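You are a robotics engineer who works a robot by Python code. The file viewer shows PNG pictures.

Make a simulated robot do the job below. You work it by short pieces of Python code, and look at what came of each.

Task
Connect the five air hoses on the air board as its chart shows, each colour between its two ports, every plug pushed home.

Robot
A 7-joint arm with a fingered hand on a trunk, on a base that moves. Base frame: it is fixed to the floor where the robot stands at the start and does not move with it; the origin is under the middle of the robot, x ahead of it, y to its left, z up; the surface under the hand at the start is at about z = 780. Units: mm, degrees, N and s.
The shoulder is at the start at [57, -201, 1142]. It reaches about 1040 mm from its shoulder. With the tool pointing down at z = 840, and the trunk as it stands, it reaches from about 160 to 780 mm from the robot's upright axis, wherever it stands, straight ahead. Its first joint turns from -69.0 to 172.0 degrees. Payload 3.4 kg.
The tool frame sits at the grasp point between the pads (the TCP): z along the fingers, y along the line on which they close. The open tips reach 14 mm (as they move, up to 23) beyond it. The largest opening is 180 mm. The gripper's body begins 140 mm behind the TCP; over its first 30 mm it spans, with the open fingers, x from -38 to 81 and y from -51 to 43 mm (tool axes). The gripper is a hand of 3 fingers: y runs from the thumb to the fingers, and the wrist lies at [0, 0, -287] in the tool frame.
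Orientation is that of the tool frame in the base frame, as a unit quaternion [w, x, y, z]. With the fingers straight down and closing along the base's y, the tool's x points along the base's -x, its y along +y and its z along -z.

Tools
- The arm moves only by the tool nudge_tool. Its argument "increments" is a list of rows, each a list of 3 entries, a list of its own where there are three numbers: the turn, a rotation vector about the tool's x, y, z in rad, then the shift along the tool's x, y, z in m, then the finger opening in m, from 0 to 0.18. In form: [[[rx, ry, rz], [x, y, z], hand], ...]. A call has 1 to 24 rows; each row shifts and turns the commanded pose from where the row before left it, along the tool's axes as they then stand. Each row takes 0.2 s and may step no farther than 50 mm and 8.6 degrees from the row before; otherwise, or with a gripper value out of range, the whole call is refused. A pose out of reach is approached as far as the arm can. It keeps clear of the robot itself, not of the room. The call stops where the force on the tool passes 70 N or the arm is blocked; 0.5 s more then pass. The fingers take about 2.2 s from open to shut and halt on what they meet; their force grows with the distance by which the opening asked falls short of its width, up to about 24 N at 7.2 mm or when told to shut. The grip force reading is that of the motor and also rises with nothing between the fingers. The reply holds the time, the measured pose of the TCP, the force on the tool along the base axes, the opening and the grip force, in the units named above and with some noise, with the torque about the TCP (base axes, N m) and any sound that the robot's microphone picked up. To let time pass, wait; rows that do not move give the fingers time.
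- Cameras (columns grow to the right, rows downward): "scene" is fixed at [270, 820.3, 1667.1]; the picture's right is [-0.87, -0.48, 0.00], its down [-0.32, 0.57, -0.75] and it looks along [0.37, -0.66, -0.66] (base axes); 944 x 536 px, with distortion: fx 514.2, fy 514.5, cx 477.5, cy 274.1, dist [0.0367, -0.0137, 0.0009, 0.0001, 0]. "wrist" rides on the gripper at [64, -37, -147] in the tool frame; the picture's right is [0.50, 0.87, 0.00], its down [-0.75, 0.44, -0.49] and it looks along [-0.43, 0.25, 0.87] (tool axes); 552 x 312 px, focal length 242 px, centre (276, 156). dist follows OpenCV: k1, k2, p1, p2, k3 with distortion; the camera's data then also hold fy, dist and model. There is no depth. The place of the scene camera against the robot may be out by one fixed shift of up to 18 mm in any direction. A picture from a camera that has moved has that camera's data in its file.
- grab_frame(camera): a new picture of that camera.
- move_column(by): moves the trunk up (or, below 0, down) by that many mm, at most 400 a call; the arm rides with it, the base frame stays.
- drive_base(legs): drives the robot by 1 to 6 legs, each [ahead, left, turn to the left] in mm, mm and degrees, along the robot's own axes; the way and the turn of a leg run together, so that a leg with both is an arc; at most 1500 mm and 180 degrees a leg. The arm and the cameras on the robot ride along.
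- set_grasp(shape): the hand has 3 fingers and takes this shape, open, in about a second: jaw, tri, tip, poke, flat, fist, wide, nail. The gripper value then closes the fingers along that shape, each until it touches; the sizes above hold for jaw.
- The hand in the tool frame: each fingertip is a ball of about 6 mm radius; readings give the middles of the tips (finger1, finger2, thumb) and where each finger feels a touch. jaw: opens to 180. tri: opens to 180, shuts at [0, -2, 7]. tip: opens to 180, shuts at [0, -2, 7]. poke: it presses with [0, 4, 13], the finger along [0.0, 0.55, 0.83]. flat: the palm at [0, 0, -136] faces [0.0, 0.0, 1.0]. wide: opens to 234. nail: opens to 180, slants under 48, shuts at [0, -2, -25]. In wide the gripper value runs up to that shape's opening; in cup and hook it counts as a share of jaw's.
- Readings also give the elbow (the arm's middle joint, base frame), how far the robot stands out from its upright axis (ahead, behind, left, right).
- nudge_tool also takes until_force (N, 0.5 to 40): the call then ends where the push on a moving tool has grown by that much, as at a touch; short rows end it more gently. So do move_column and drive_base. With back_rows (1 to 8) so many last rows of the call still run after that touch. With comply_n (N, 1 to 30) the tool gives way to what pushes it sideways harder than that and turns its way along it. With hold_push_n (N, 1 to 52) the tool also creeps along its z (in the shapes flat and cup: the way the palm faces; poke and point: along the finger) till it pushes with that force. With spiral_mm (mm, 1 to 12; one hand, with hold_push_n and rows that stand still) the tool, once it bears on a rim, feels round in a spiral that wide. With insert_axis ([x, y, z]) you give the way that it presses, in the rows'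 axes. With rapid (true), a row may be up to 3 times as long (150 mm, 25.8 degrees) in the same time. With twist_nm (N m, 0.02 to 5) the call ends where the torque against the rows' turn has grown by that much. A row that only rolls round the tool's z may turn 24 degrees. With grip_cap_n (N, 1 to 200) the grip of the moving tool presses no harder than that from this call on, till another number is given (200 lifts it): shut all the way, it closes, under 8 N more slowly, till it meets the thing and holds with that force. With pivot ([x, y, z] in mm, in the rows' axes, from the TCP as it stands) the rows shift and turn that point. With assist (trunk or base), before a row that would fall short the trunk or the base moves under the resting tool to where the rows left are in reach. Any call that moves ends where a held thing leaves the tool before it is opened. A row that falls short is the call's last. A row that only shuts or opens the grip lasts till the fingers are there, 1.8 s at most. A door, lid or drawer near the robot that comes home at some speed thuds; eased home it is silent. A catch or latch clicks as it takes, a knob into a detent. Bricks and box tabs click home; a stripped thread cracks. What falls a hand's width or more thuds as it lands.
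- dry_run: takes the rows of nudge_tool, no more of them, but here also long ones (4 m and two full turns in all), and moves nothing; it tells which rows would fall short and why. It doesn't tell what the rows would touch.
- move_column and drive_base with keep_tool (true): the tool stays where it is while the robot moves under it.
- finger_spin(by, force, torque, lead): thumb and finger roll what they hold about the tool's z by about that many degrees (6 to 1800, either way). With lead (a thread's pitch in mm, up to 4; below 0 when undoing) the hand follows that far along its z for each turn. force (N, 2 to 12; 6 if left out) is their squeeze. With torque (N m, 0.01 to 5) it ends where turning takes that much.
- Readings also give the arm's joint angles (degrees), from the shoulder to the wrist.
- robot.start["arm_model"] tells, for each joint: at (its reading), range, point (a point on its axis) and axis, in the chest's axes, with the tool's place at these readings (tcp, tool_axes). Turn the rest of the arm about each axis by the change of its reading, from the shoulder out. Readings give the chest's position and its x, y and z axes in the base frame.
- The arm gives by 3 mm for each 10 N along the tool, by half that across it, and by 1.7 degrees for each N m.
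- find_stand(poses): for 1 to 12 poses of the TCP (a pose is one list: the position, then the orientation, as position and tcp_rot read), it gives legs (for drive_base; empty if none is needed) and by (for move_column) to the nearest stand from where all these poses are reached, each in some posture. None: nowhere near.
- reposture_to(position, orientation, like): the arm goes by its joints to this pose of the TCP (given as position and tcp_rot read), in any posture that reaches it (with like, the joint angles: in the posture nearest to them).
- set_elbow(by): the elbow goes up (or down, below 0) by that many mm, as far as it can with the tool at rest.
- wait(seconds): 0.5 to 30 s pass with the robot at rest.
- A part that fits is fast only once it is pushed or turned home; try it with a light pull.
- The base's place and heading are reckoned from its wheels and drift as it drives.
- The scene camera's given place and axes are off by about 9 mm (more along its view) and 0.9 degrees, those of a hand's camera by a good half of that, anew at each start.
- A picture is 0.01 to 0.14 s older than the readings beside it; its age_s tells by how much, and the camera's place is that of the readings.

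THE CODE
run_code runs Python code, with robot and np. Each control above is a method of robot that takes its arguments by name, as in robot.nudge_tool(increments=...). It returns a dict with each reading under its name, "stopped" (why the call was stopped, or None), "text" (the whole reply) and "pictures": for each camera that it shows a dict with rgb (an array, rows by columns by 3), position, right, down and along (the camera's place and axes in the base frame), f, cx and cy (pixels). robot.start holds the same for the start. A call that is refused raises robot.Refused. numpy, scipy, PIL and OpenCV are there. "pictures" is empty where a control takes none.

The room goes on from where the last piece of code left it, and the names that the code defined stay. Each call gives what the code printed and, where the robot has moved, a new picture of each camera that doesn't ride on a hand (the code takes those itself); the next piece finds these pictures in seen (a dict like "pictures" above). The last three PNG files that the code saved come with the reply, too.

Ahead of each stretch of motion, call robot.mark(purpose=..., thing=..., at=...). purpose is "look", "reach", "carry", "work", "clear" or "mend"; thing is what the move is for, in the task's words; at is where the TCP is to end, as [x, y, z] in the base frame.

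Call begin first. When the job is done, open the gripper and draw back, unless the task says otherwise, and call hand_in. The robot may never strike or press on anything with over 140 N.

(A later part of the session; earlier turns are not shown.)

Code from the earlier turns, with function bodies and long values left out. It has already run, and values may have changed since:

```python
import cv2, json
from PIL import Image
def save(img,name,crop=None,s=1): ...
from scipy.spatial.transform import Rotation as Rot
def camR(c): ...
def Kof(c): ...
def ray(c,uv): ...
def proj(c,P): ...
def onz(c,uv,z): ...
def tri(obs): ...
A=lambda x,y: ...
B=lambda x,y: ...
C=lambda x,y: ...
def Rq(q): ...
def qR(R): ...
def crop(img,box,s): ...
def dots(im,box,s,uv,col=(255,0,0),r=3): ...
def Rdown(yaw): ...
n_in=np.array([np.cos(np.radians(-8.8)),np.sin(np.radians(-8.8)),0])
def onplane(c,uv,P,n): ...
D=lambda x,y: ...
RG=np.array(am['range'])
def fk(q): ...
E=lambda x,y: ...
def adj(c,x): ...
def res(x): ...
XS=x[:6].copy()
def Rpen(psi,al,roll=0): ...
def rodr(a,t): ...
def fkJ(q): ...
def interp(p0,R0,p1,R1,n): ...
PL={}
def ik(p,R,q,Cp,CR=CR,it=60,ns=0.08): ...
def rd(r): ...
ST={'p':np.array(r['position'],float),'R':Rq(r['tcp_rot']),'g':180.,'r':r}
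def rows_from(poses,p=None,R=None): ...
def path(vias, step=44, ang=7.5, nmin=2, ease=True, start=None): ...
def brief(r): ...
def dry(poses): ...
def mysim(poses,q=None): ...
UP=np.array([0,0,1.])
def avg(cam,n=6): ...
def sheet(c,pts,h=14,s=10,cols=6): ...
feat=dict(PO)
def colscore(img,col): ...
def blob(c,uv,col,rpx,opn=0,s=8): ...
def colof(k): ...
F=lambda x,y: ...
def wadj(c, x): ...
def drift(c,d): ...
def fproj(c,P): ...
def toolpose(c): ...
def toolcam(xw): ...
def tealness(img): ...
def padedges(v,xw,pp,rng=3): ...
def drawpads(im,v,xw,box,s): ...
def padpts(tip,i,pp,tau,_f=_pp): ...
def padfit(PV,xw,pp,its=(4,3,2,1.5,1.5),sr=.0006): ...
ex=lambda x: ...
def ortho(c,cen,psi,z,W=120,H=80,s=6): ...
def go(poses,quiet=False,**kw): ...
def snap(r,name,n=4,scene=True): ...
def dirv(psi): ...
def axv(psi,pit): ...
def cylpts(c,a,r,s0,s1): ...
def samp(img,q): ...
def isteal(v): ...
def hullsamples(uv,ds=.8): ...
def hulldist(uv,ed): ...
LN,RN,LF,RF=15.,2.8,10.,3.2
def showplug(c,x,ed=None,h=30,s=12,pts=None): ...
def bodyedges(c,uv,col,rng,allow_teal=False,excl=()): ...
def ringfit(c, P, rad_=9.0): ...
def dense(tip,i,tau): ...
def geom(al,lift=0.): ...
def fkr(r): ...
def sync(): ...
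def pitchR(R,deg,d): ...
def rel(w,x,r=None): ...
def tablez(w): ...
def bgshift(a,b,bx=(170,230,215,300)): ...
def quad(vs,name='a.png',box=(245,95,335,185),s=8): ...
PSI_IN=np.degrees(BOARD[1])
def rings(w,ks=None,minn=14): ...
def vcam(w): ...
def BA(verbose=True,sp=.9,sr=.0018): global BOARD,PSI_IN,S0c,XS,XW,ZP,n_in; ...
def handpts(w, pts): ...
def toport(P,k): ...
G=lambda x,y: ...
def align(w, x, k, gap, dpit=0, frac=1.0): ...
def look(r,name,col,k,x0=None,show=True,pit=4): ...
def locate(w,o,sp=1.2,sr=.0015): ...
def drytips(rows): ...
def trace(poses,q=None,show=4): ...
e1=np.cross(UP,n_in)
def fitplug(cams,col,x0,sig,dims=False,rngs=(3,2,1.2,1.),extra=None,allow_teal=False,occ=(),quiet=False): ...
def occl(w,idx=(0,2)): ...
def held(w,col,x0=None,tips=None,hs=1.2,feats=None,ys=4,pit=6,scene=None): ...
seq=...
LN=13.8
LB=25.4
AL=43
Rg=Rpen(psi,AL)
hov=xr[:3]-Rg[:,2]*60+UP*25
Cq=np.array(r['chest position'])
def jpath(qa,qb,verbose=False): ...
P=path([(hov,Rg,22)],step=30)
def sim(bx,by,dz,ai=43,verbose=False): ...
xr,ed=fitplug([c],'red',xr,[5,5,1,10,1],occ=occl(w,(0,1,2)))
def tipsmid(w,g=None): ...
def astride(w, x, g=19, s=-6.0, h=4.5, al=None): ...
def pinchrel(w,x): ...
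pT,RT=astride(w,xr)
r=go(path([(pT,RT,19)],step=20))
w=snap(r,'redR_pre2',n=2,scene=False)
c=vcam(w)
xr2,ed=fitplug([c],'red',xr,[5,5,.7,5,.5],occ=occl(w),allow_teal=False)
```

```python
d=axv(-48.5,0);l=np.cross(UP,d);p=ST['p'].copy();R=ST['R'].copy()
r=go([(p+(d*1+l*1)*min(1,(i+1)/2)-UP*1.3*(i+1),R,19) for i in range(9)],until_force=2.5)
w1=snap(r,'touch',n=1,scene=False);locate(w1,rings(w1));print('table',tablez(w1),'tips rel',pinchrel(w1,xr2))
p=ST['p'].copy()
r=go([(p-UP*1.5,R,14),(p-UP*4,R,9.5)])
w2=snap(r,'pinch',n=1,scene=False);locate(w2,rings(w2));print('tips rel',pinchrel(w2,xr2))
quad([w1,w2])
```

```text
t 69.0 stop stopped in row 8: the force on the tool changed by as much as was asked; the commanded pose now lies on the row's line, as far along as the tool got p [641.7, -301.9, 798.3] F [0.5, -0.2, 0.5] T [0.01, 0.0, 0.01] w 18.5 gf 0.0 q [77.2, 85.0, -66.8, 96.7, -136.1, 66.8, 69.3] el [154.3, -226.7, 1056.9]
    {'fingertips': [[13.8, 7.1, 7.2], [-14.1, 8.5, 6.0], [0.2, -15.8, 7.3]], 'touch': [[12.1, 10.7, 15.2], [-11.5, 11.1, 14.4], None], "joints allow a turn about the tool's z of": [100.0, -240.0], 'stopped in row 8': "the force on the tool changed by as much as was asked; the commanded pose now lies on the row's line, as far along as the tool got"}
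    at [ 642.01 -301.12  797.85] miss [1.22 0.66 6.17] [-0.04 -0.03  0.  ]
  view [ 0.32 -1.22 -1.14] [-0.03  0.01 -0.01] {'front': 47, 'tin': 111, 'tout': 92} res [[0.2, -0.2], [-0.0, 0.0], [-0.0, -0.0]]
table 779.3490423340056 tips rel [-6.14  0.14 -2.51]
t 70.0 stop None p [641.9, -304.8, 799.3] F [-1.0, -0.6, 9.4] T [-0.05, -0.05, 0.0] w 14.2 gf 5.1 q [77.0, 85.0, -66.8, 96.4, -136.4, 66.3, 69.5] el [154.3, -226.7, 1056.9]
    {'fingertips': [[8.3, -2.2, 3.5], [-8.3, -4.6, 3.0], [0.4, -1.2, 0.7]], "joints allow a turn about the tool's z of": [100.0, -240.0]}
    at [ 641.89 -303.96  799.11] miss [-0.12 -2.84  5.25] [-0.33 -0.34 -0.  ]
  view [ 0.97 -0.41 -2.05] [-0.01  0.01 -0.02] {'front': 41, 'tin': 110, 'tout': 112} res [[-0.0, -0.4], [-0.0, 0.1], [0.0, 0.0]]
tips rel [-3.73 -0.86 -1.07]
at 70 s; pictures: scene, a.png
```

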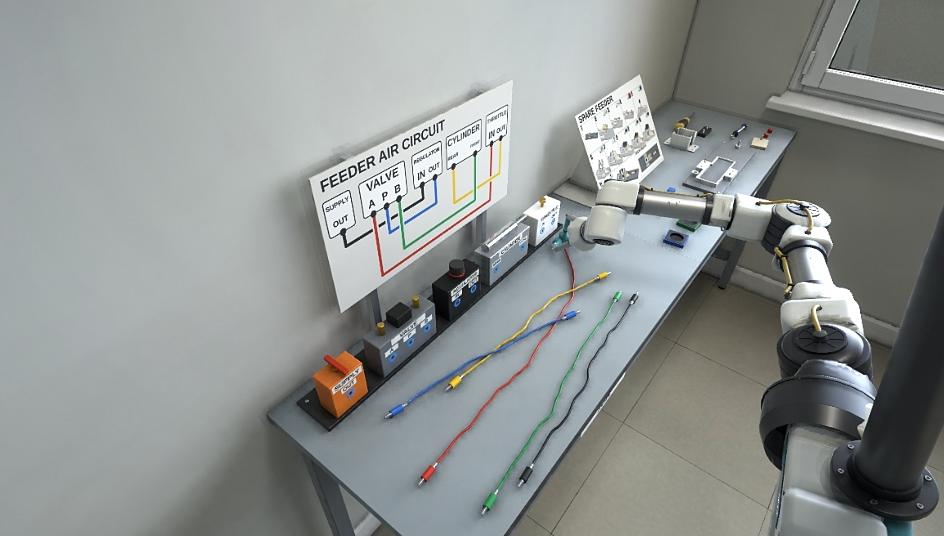

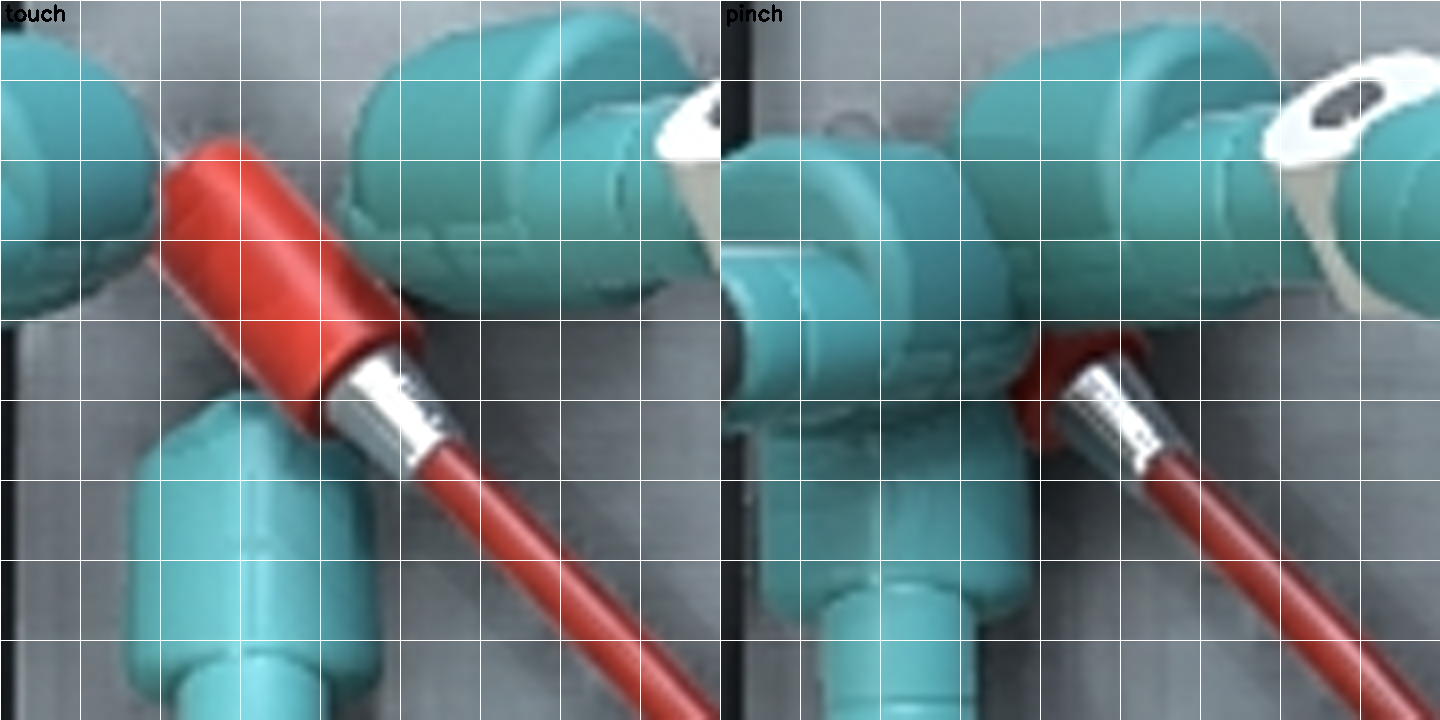

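```python
AL=31
robot.mark(purpose='mend',thing='red hose, right plug',at=[640,-302,798])
p=ST['p'].copy();R=ST['R'].copy();Rg=Rpen(-48.5,AL)
ms=interp(p,R,p+UP*5-d*4,Rg,3)
r=go([(p+UP*2,R,20),(ms[0][0]+UP*2,ms[0][1],20),(ms[1][0]+UP*1,ms[1][1],20),(ms[2][0],Rg,20)],grip_cap_n=2)
w=snap(r,'redR_pre3',n=2,scene=False);locate(w,rings(w));c=vcam(w)
xr2,ed=fitplug([c],'red',np.r_[xr[:2],786.6,xr[3],0],[5,5,.7,8,.5],occ=occl(w),rngs=(5,4,3,2,1.2,1));print('tips rel plug',pinchrel(w,xr2))
Image.fromarray(showplug(c,xr2,ed[0],40,10)).save('a.png')
```

```text
t 71.5 stop None p [639.9, -299.6, 798.6] F [0.1, -0.7, 2.2] T [-0.01, -0.03, 0.01] w 18.8 gf 0.0 q [73.7, 85.5, -68.7, 105.0, -153.4, 68.0, 84.4] el [149.9, -227.8, 1051.9]
    {'fingertips': [[14.7, 9.0, 7.6], [-13.3, 9.2, 7.9], [-0.2, -15.6, 8.1]], 'touch': [[21.9, 16.0, 8.9], [-21.0, 16.7, 8.3], None], "joints allow a turn about the tool's z of": [90.0, -250.0]}
    at [ 639.58 -299.25  797.87] miss [ 0.34  1.72 -6.23] [ 0.18  0.22 -0.08]
  view [ 1.23 -0.64  0.24] [ 0.02 -0.01 -0.02] {'front': 67, 'tin': 109, 'tout': 94} res [[-0.1, -0.0], [-0.0, -0.0], [0.1, 0.0]]
red fit [ 647.71 -308.71  785.6   -50.75   -0.27] sd [0.86 0.45 0.76 0.64 0.59] n [63] rms 0.59
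tips rel plug [-8.51  0.49  0.51]
at 71 s; pictures: scene, a.png
```

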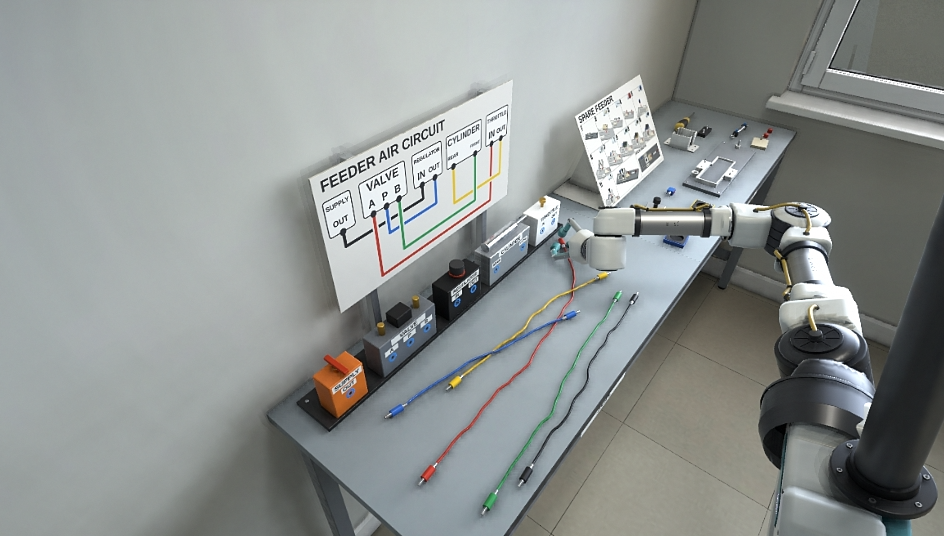

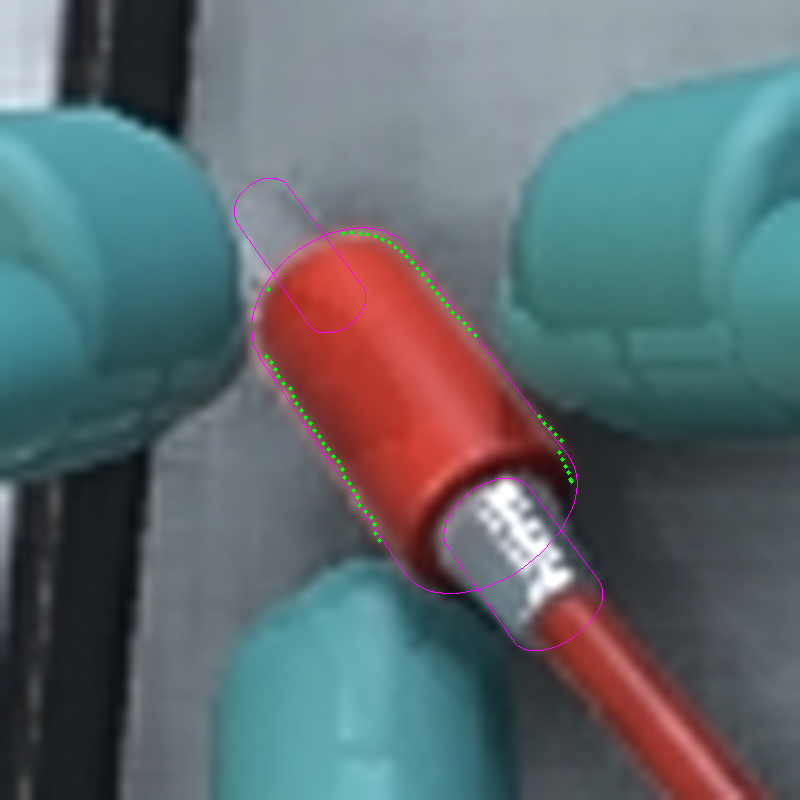

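```python
p=ST['p'].copy();R=ST['R'].copy()
r=go([(p+d*.5-l*.3-UP*1.4,R,15),(p+d*1-l*.5-UP*3.2,R,11)])
w2=snap(r,'pinch',n=1,scene=False);locate(w2,rings(w2));print('tips rel',pinchrel(w2,xr2))
quad([w,w2])
```

```text
t 72.3 stop None p [640.5, -300.6, 795.9] F [-0.7, 1.5, 1.8] T [0.02, 0.03, 0.01] w 14.9 gf 2.1 q [73.3, 85.4, -68.9, 104.8, -153.6, 67.7, 84.8] el [151.0, -228.3, 1051.2]
    {'fingertips': [[12.1, 5.4, 7.0], [-12.1, 5.0, 6.7], [0.8, -11.0, 5.6]], 'touch': [[11.8, 9.3, 6.6], [-10.7, 7.8, 6.5], None], "joints allow a turn about the tool's z of": [90.0, -250.0]}
    at [ 640.91 -300.71  795.07] miss [ 1.04 -0.39  0.4 ] [ 0.02  0.06 -0.02]
  view [-0.73  0.16 -0.57] [ 0.01  0.01 -0.  ] {'front': 59, 'tin': 112, 'tout': 108} res [[0.0, 0.0], [-0.0, 0.0], [0.1, -0.0]]
tips rel [-7.11 -0.13 -2.41]
at 73 s; pictures: scene, a.png
```

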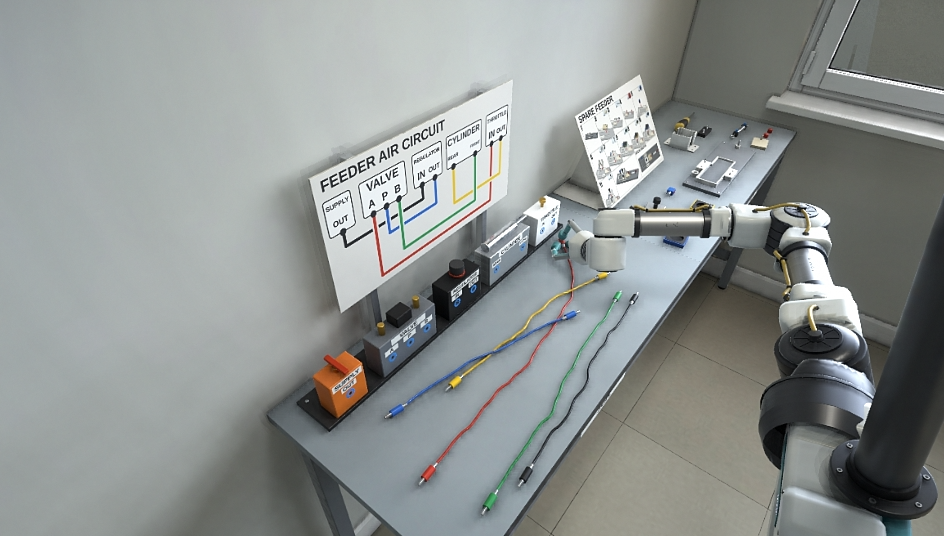

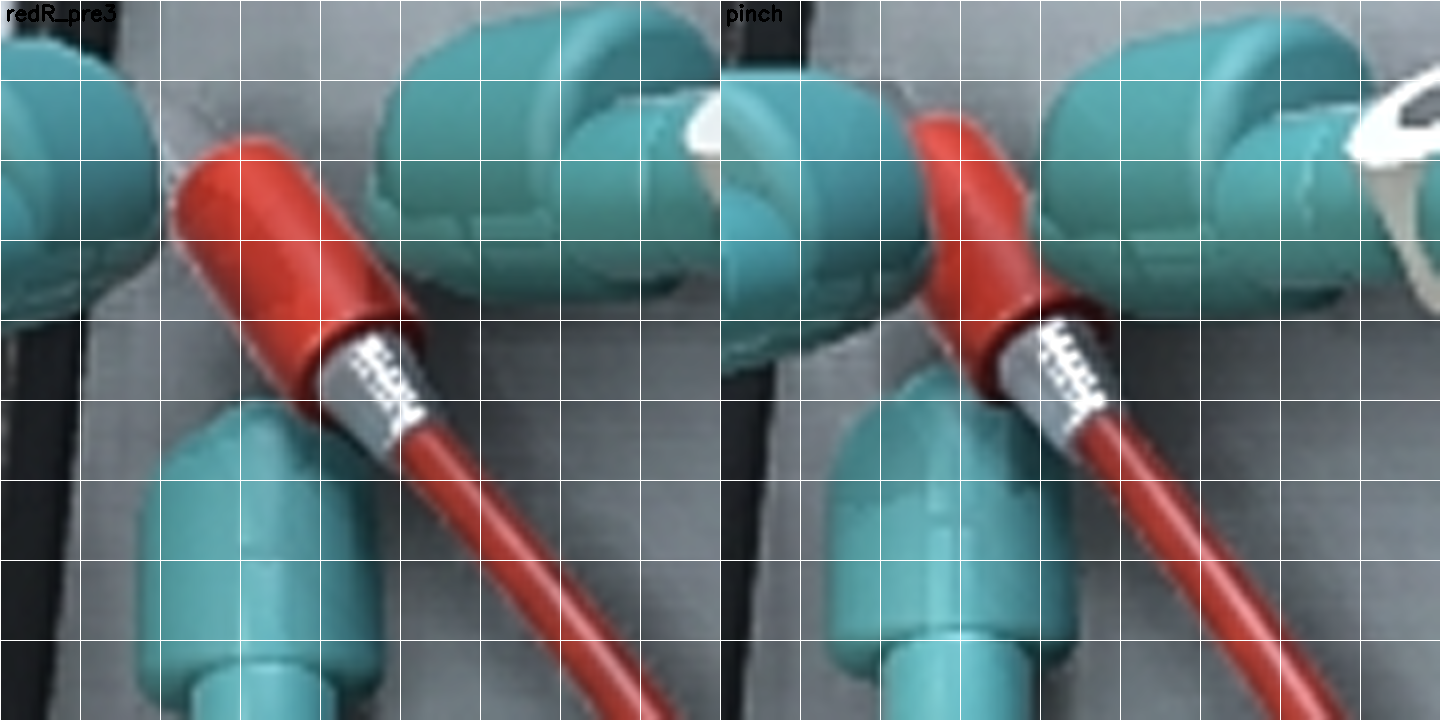

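```python
c=vcam(w2)
x1,ed=fitplug([c],'red',np.r_[xr2[:2]+d[:2]*2,786,xr2[3],0],[5,5,1,8,2],occ=occl(w2),allow_teal=False);print('tips rel plug',pinchrel(w2,x1))
def align(w,x,k,gap,dpit=0,frac=1.,up=0):
    a=axv(x[3],x[4]);tip=x[:3]+a*(LB/2+LN);p_true=handpts(w,[0,0,0])[0]
    Rz=Rot.from_euler('z',(PSI_IN-x[3])*frac,degrees=True).as_matrix();Rd=pitchR(np.eye(3),(x[4]-dpit)*frac,n_in)@Rz
    return ST['p']+(feat[k]-n_in*gap+UP*up+Rd@(p_true-tip)-p_true),Rd@ST['R']
pT,RT=align(w2,x1,'tin',7,up=-1)
robot.mark(purpose='carry',thing='red hose plug to throttle IN',at=[float(v) for v in pT])
P=path([(ST['p']+UP*18,ST['R'],11),(pT-n_in*8,Rpen(PSI_IN-6,AL),11),(pT,RT,11)],step=14,ang=7);trace(P,show=20)
r=go(P)
w=snap(r,'redR_near',n=1,scene=False);Sx=adj(avg('scene',1),XS)
locate(w,rings(w));x1,ed=held(w,'red');print('tip',toport(x1[:3]+axv(*x1[3:5])*(LB/2+LN),'tin'))
Image.fromarray(np.hstack([showplug(vcam(w),x1,ed[0],35,10,pts=feat['tin']),showplug(Sx,x1,None,14,25,pts=feat['tin'])])).save('a.png')
```

```text
red fit [ 648.12 -311.06  785.67  -50.44   -0.85] sd [1.02 0.46 0.93 1.38 1.7 ] n [28] rms 0.25
tips rel plug [-9.17  1.08 -2.58]
8 [ 60. 101. -69.  94. -84.   9.   1.] 0.0 [  66. -234. 1110.] sv 0.059
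t 76.0 stop None p [650.8, -267.7, 836.3] F [-0.3, 0.4, 0.1] T [0.01, 0.02, 0.02] w 15.0 gf 2.1 q [59.2, 101.1, -67.6, 93.9, -84.8, 9.7, 1.2] el [67.8, -231.2, 1112.4]
    {'fingertips': [[12.1, 5.5, 7.4], [-12.1, 5.0, 6.7], [0.8, -11.0, 5.6]], 'touch': [[6.7, 6.0, 7.6], [-7.4, 6.8, 7.0], None], "joints allow a turn about the tool's z of": [320.0, -170.0]}
    at [ 650.9  -267.69  835.81] miss [-0.9   0.69 -0.41] [ 0.23  0.2  -0.07]
  view [ 0.12  0.05 -0.83] [ 0.01  0.01 -0.03] {'rout': 35, 'rear': 60, 'front': 72, 'tin': 61, 'tout': 114} res [[0.5, -0.4], [-0.2, 0.1], [0.0, -0.0], [0.0, -0.1], [0.0, 0.1]]
red fit [ 664.39 -270.08  826.05  -12.32    8.75] sd [0.81 0.44 1.04 2.68 5.97] n [26] rms 0.76
  pinch at [-9.38  0.14  0.37] yaw off -5.8
tip [-7.15 -0.19  2.1 ]
at 76 s; pictures: scene, a.png
```

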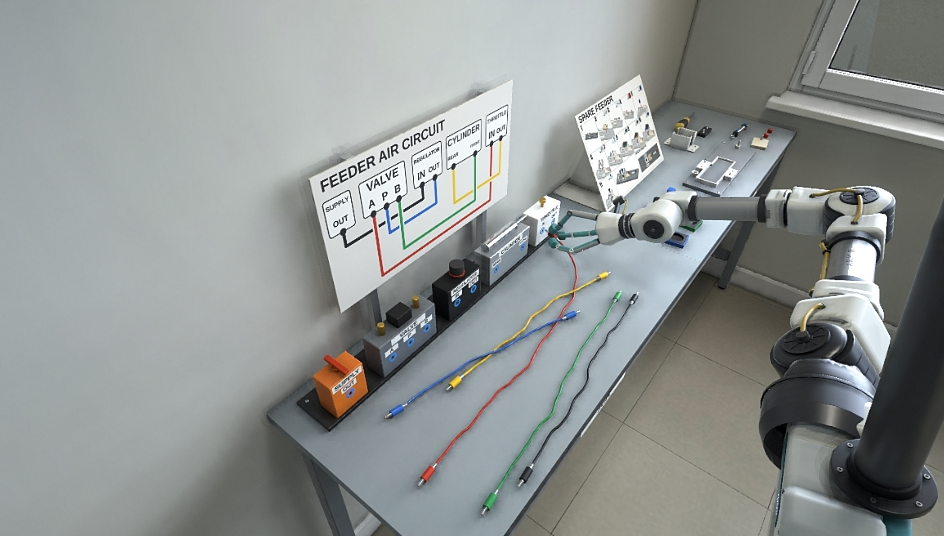

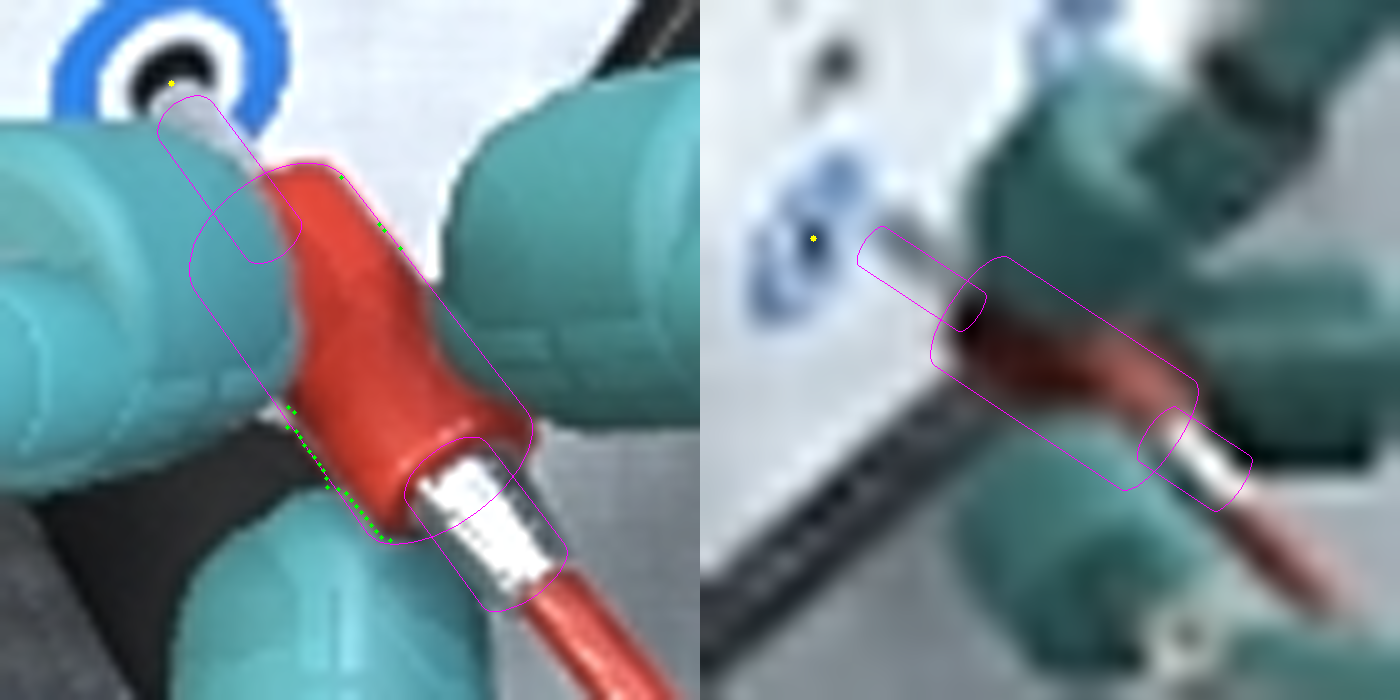

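```python
def bodyedges(c,uv,col,rng,allow_teal=False,excl=()):
    out=[];u0,v0=np.maximum(uv.min(0).astype(int)-14,0);u1,v1=uv.max(0).astype(int)+14;img=c['rgb'][v0:v1,u0:u1]
    if min(img.shape[:2])<4: return out
    hs=hullsamples(uv);ts=np.arange(-rng-2,rng+2.01,.2)
    Q=np.array([p+np.outer(ts,n) for p,n in hs]);V=samp(img,Q.reshape(-1,2)-[u0,v0]).reshape(len(hs),len(ts),3)
    ex_=[cv2.convexHull(e.astype(np.float32)) for e in excl]
    for (p,n),q,v in zip(hs,Q,V):
        if q.min()<0 or q[:,0].max()>c['rgb'].shape[1]-1 or q[:,1].max()>c['rgb'].shape[0]-1: continue
        if any(cv2.pointPolygonTest(e,tuple(map(float,p+n*.5)),True)>-1.2 for e in ex_): continue
        sc_=colscore(v,col);th=.5 if col=='bk' else .22
        if sc_[:6].max()<th or sc_[-3:].mean()>th*.75: continue
        j=np.where(sc_>(sc_[:6].max()+sc_[-3:].mean())/2)[0][-1];a,b=max(j-7,0),min(j+11,len(ts)-1)
        if isteal(v[a]) or ((isteal(v[b]) or isteal(v[-1])) and not allow_teal): continue
        d=v[b]-v[a];f=(v[a:b+1]-v[a])@d/(d@d);k=np.where(f<.5)[0][-1];t=ts[a+k]+.2*(.5-f[k])/(f[k+1]-f[k]+1e-9)
        out.append((n,p+n*t))
    return out
def pick(c,x,px,h,s):
    u,v=fproj(c,x[:3])[0].round().astype(int);return np.array([u-h+(px[0]+.5)/s-.5,v-h+(px[1]+.5)/s-.5])
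c=vcam(w);ST_=LB/2+LN
fe=[(c,ST_,pick(c,x1,(172,92),35,10),.5),(c,-LB/2-LF,pick(c,x1,(537,588),35,10),.7),(Sx,ST_,pick(Sx,x1,(182,218),14,25),.25),(Sx,-LB/2-5,pick(Sx,x1,(508,458),14,25),.3)]
x2,ed=held(w,'red');print('edges only: tip',toport(x2[:3]+axv(*x2[3:5])*ST_,'tin'))
x2,ed=held(w,'red',feats=fe);print('tip',toport(x2[:3]+axv(*x2[3:5])*ST_,'tin'))
Image.fromarray(np.hstack([showplug(vcam(w),x2,ed[0],35,10,pts=feat['tin']),showplug(Sx,x2,None,14,25,pts=feat['tin'])])).save('a.png')
```

```text
red fit [ 663.56 -270.46  826.83  -14.96   13.98] sd [0.64 0.22 0.55 1.38 2.52] n [51] rms 0.69
  pinch at [-8.8   0.29  0.29] yaw off -8.5
edges only: tip [-8.5  -1.83  5.25]
red fit [ 663.3  -270.57  827.09  -14.75   13.65] sd [0.58 0.2  0.49 0.81 1.12] n [50] rms 0.78
  pinch at [-8.65  0.49 -0.07] yaw off -8.3
tip [-8.7  -1.89  5.36]
at 76 s; pictures: a.png
```

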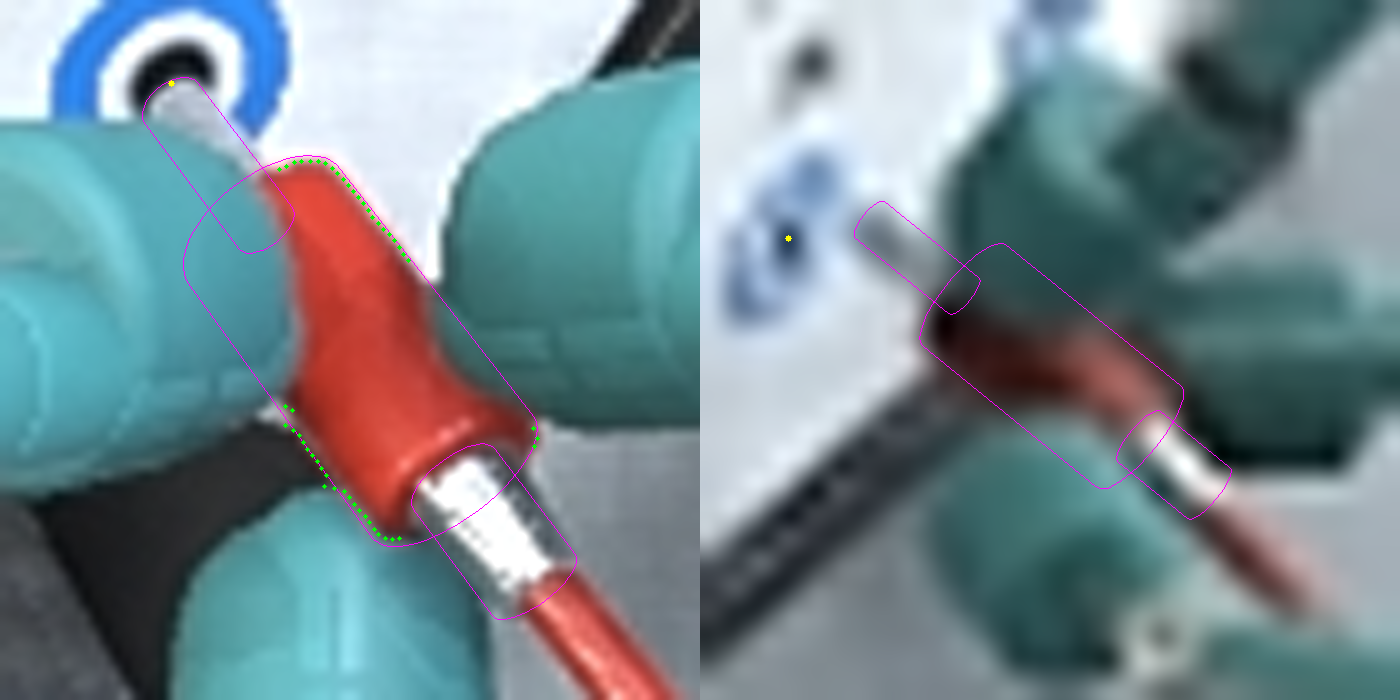

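```python
def look(r,name,col,k,pit=2,x0=None):
    w=snap(r,name,n=1,scene=False);Sx=adj(avg('scene',1),XS);w['S']=Sx;locate(w,rings(w))
    x,ed=held(w,col,x0=x0,pit=pit);tip=x[:3]+axv(*x[3:5])*(LB/2+LN);print('  tip (in,left,up)',toport(tip,k),'yaw',round(x[3]-PSI_IN,1),'pitch',round(x[4],1))
    Image.fromarray(np.hstack([showplug(vcam(w),x,ed[0],35,10,pts=feat[k]),showplug(Sx,x,None,14,25,pts=feat[k])])).save('a.png')
    return w,x
def moved(w,x,w2):
    # the plug's pose if it rode rigidly with the hand from view w to the present pose
    Rd=ST['R']@w['R'].T;a=Rd@axv(x[3],x[4]);return np.r_[ST['p']+Rd@(x[:3]-w['p']),np.degrees(np.arctan2(a[1],a[0])),np.degrees(np.arcsin(a[2]))]
pT,RT=align(w,x2,'tin',2.5)
P=path([(pT,RT,11)],step=4,ang=3.5);trace(P,show=2)
r=go(P)
w,x1=look(r,'redR_near2','red','tin',x0=moved(w,x2,None))
```

```text
1 [ 62. 100. -68.  91. -74.  17. -12.] 0.0 [  71. -237. 1104.] sv 0.106
3 [ 64.  97. -65.  87. -70.  29. -17.] 0.0 [  84. -238. 1094.] sv 0.172
5 [ 65.  95. -63.  83. -70.  36. -19.] 0.0 [  95. -238. 1087.] sv 0.21
t 78.4 stop None p [656.5, -270.7, 839.6] F [0.1, 0.6, -0.2] T [0.0, 0.01, -0.04] w 15.0 gf 2.1 q [65.1, 95.2, -63.1, 83.5, -70.8, 35.6, -18.4] el [94.7, -234.5, 1087.2]
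    {'fingertips': [[12.3, 7.7, 7.5], [-12.1, 5.0, 6.7], [0.8, -11.0, 5.6]], 'touch': [[6.7, 6.4, 7.8], [-6.5, 7.0, 6.8], None], "joints allow a turn about the tool's z of": [190.0, -150.0]}
    at [ 656.82 -270.9   839.07] miss [-0.74  0.07 -0.17] [-0.09  0.03 -0.13]
  view [ 1.09  0.56 -1.17] [-0.14  0.02 -0.06] {'rear': 55, 'front': 68, 'tin': 51, 'tout': 113} res [[0.8, -0.4], [-0.5, 0.2], [-0.2, 0.1], [0.2, -0.0]]
red fit [ 668.59 -273.7   827.57  -14.52    6.45] sd [0.62 0.36 0.84 2.35 4.33] n [52] rms 0.95
  pinch at [-9.4   0.93  0.09] yaw off -15.9
  tip (in,left,up) [-2.42 -4.18  2.56] yaw -6.2 pitch 6.5
at 79 s; pictures: scene, a.png
```

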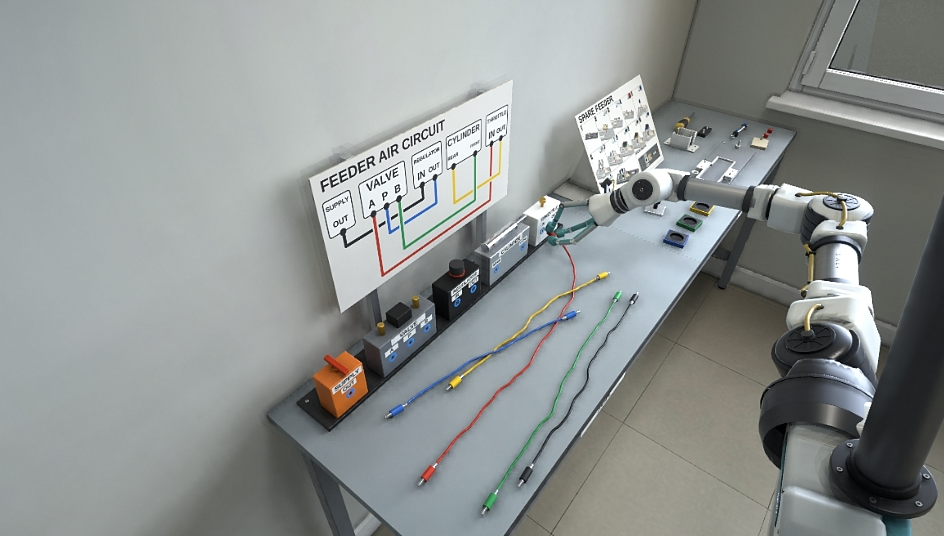

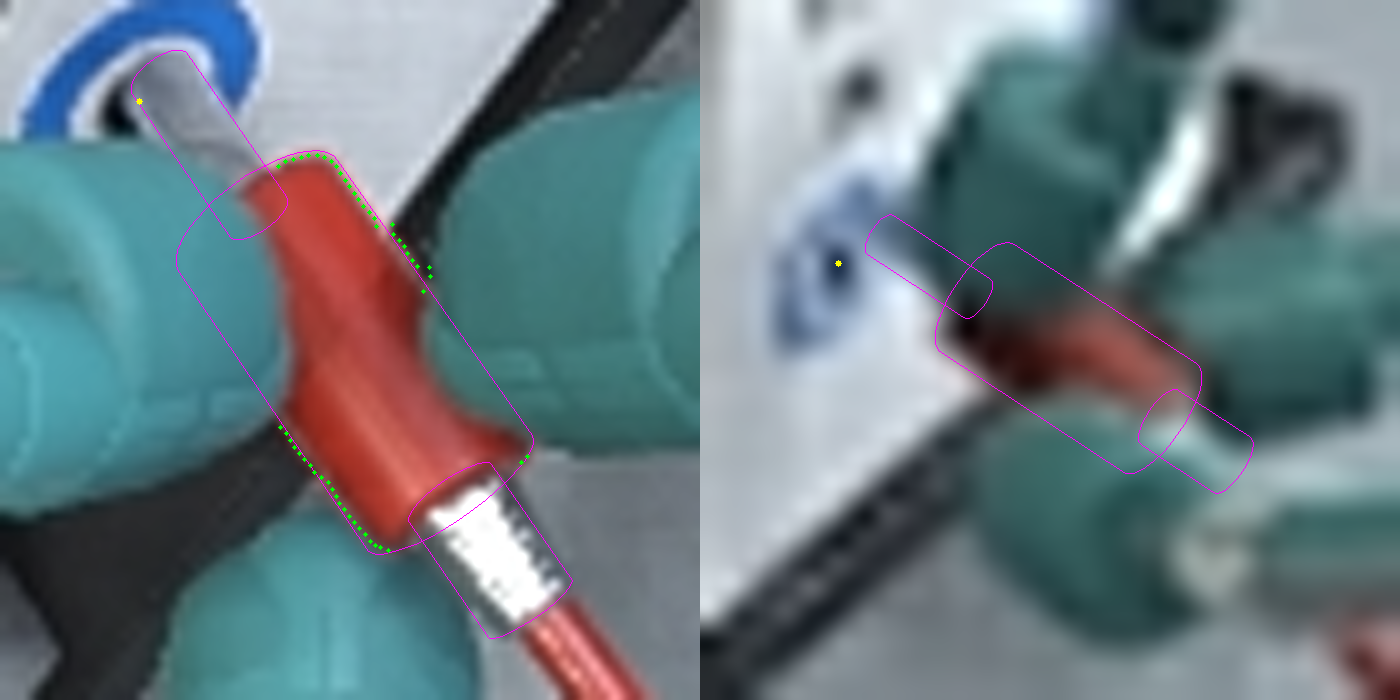

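```python
robot.mark(purpose='work',thing='red hose plug into throttle IN',at=[float(v) for v in ST['p']+n_in*10+e1*4.5-UP*3])
p=ST['p'].copy();R=ST['R'].copy();sh=e1*4.7-UP*2.8
r=go([(p+sh*.6,R,11),(p+sh,R,11)]+[(p+sh+n_in*2.5*i,R,11) for i in range(1,5)],until_force=2.5)
w,x1=look(r,'redR_in1','red','tin',x0=moved(w,x1,None))
```

```text
t 81.0 stop stopped in row 6: the held thing left the tool; the commanded pose is now the measured one p [663.6, -268.6, 837.1] F [0.3, 0.1, -0.1] T [-0.02, -0.04, 0.0] w 12.3 gf 2.3 q [65.0, 94.1, -62.4, 83.0, -72.3, 35.9, -17.2] el [100.3, -232.2, 1085.1]
    {'fingertips': [[9.0, 5.0, 6.4], [-8.2, 4.8, 6.1], [-0.7, -9.7, 5.9]], "joints allow a turn about the tool's z of": [190.0, -150.0], 'stopped in row 6': 'the held thing left the tool; the commanded pose is now the measured one'}
    at [ 663.76 -267.73  836.63] miss [-3.64 -0.03  0.36] [ 0.02 -0.06  0.03]
  view [ 1.    0.39 -1.35] [-0.17  0.02 -0.05] {'rear': 56, 'front': 70, 'tin': 65, 'tout': 119} res [[1.1, -0.4], [-0.5, 0.3], [-0.2, 0.1], [0.2, -0.1]]
red fit [ 675.61 -268.94  825.24  -14.65    6.85] sd [ 4.85  1.49  2.15  3.97 11.24] n [0] rms 0.1
  pinch at [-9.27  0.01  0.68] yaw off -16.0
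  tip (in,left,up) [3.81 1.49 0.41] yaw -6.3 pitch 6.8
at 81 s; pictures: scene, a.png
```

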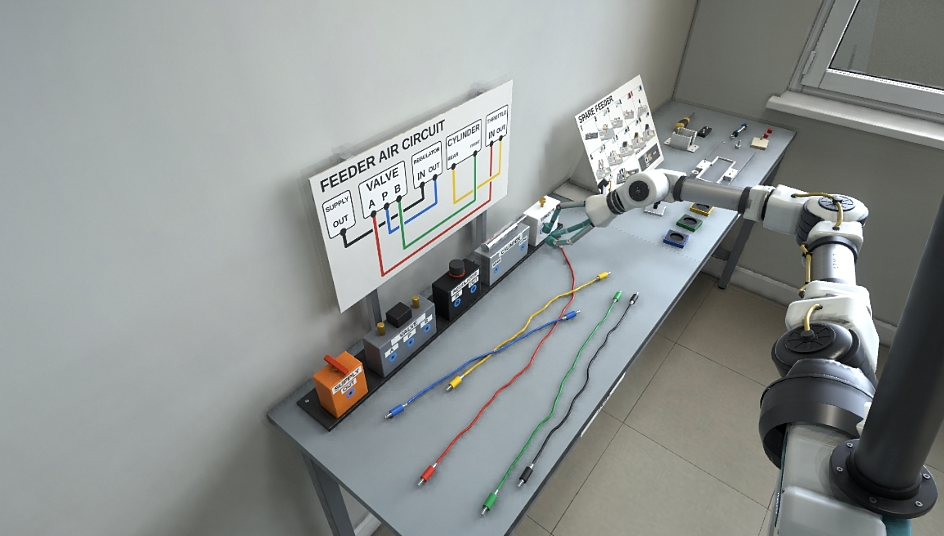

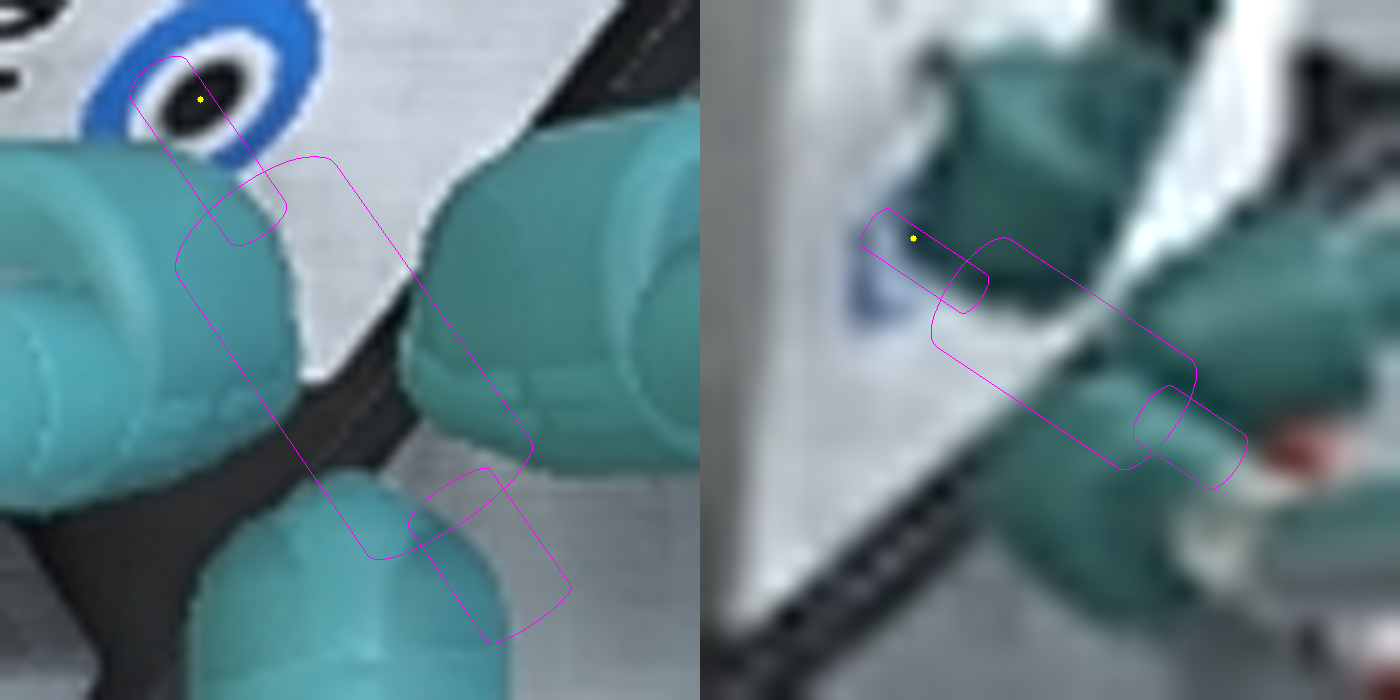

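```python
w=snap(r,'redR_lost',n=3);locate(w,rings(w))
save(w['rgb'],'a.png',None,2.5);save(w['S']['rgb'],'b.png',(525,200,625,300),9)
```

```text
view [ 0.99  0.38 -1.34] [-0.16  0.02 -0.05] {'rear': 56, 'front': 70, 'tin': 65, 'tout': 119} res [[1.0, -0.4], [-0.5, 0.3], [-0.2, 0.1], [0.2, -0.1]]
at 81 s; pictures: a.png, b.png
```

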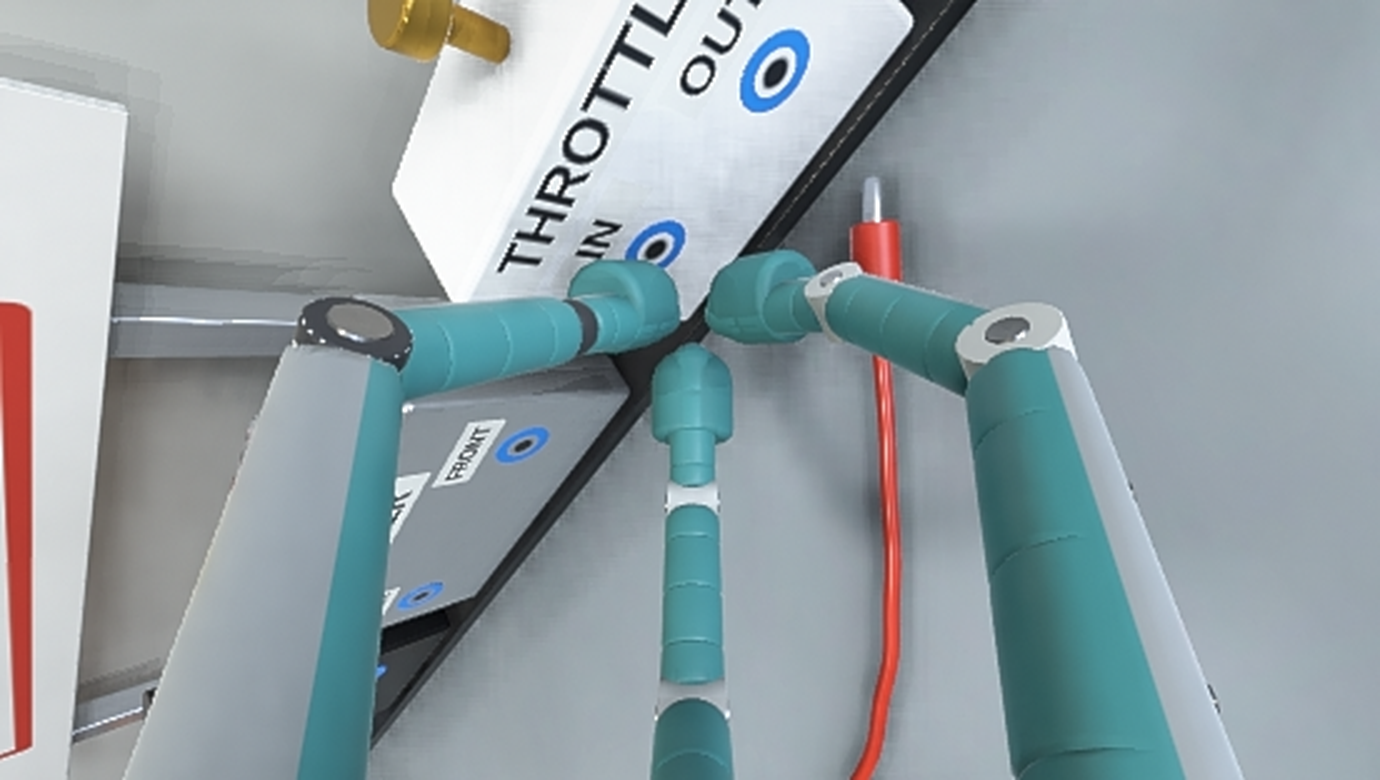

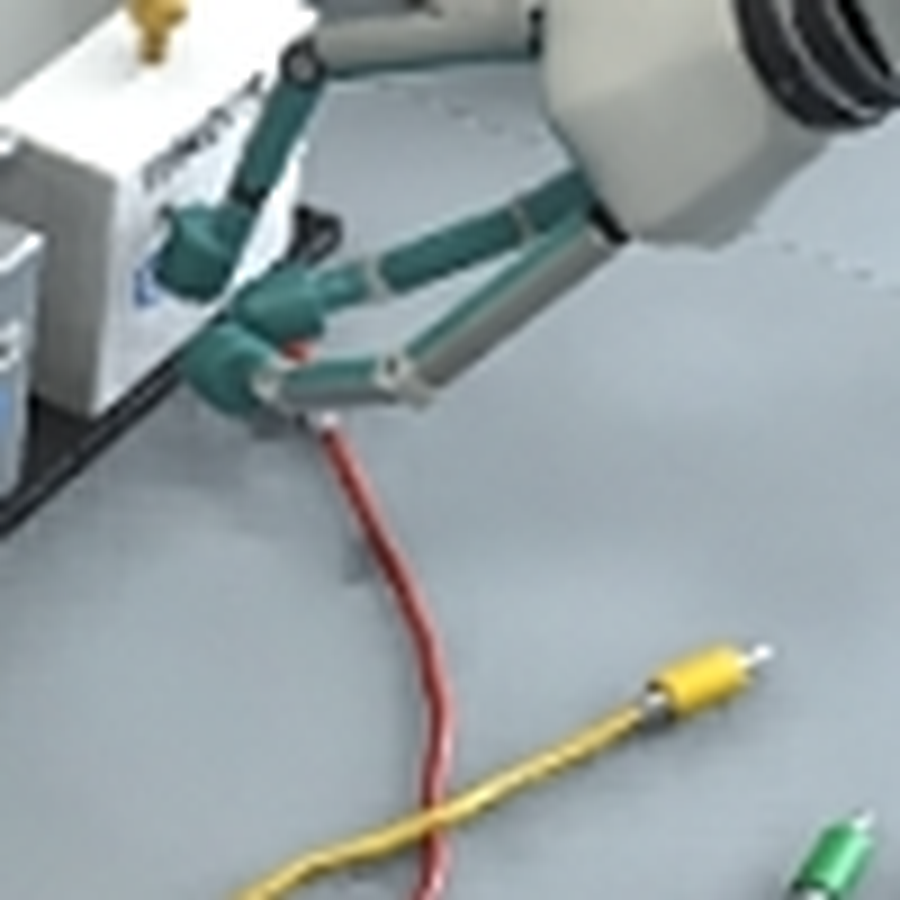

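```python
import inspect
r=ST['r']
w=snap(r,'redR_3',n=4,scene=True);locate(w,rings(w))
Sx=adj(w['S'],XS)
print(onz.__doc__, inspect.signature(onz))
c=vcam(w)
x,ed=fitplug([c,Sx],'red',[650,-305,787,-45,0],[8,8,.5,10,1.5],occ=occl(w),rngs=(8,5,3,2,1.2,1.))
save(w['rgb'],'b.png',None,2)
Image.fromarray(np.hstack([showplug(c,x,ed[0],35,10),showplug(Sx,x,None,14,25)])).save('a.png')
save(Sx['rgb'],'c.png',None,1.5)
```

```text
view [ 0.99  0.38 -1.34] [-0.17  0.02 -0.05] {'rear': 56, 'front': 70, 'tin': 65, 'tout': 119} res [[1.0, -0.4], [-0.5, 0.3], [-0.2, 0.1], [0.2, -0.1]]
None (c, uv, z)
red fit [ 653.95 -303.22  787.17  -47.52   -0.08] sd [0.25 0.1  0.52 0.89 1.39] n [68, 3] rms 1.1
at 81 s; pictures: b.png, a.png, c.png
```

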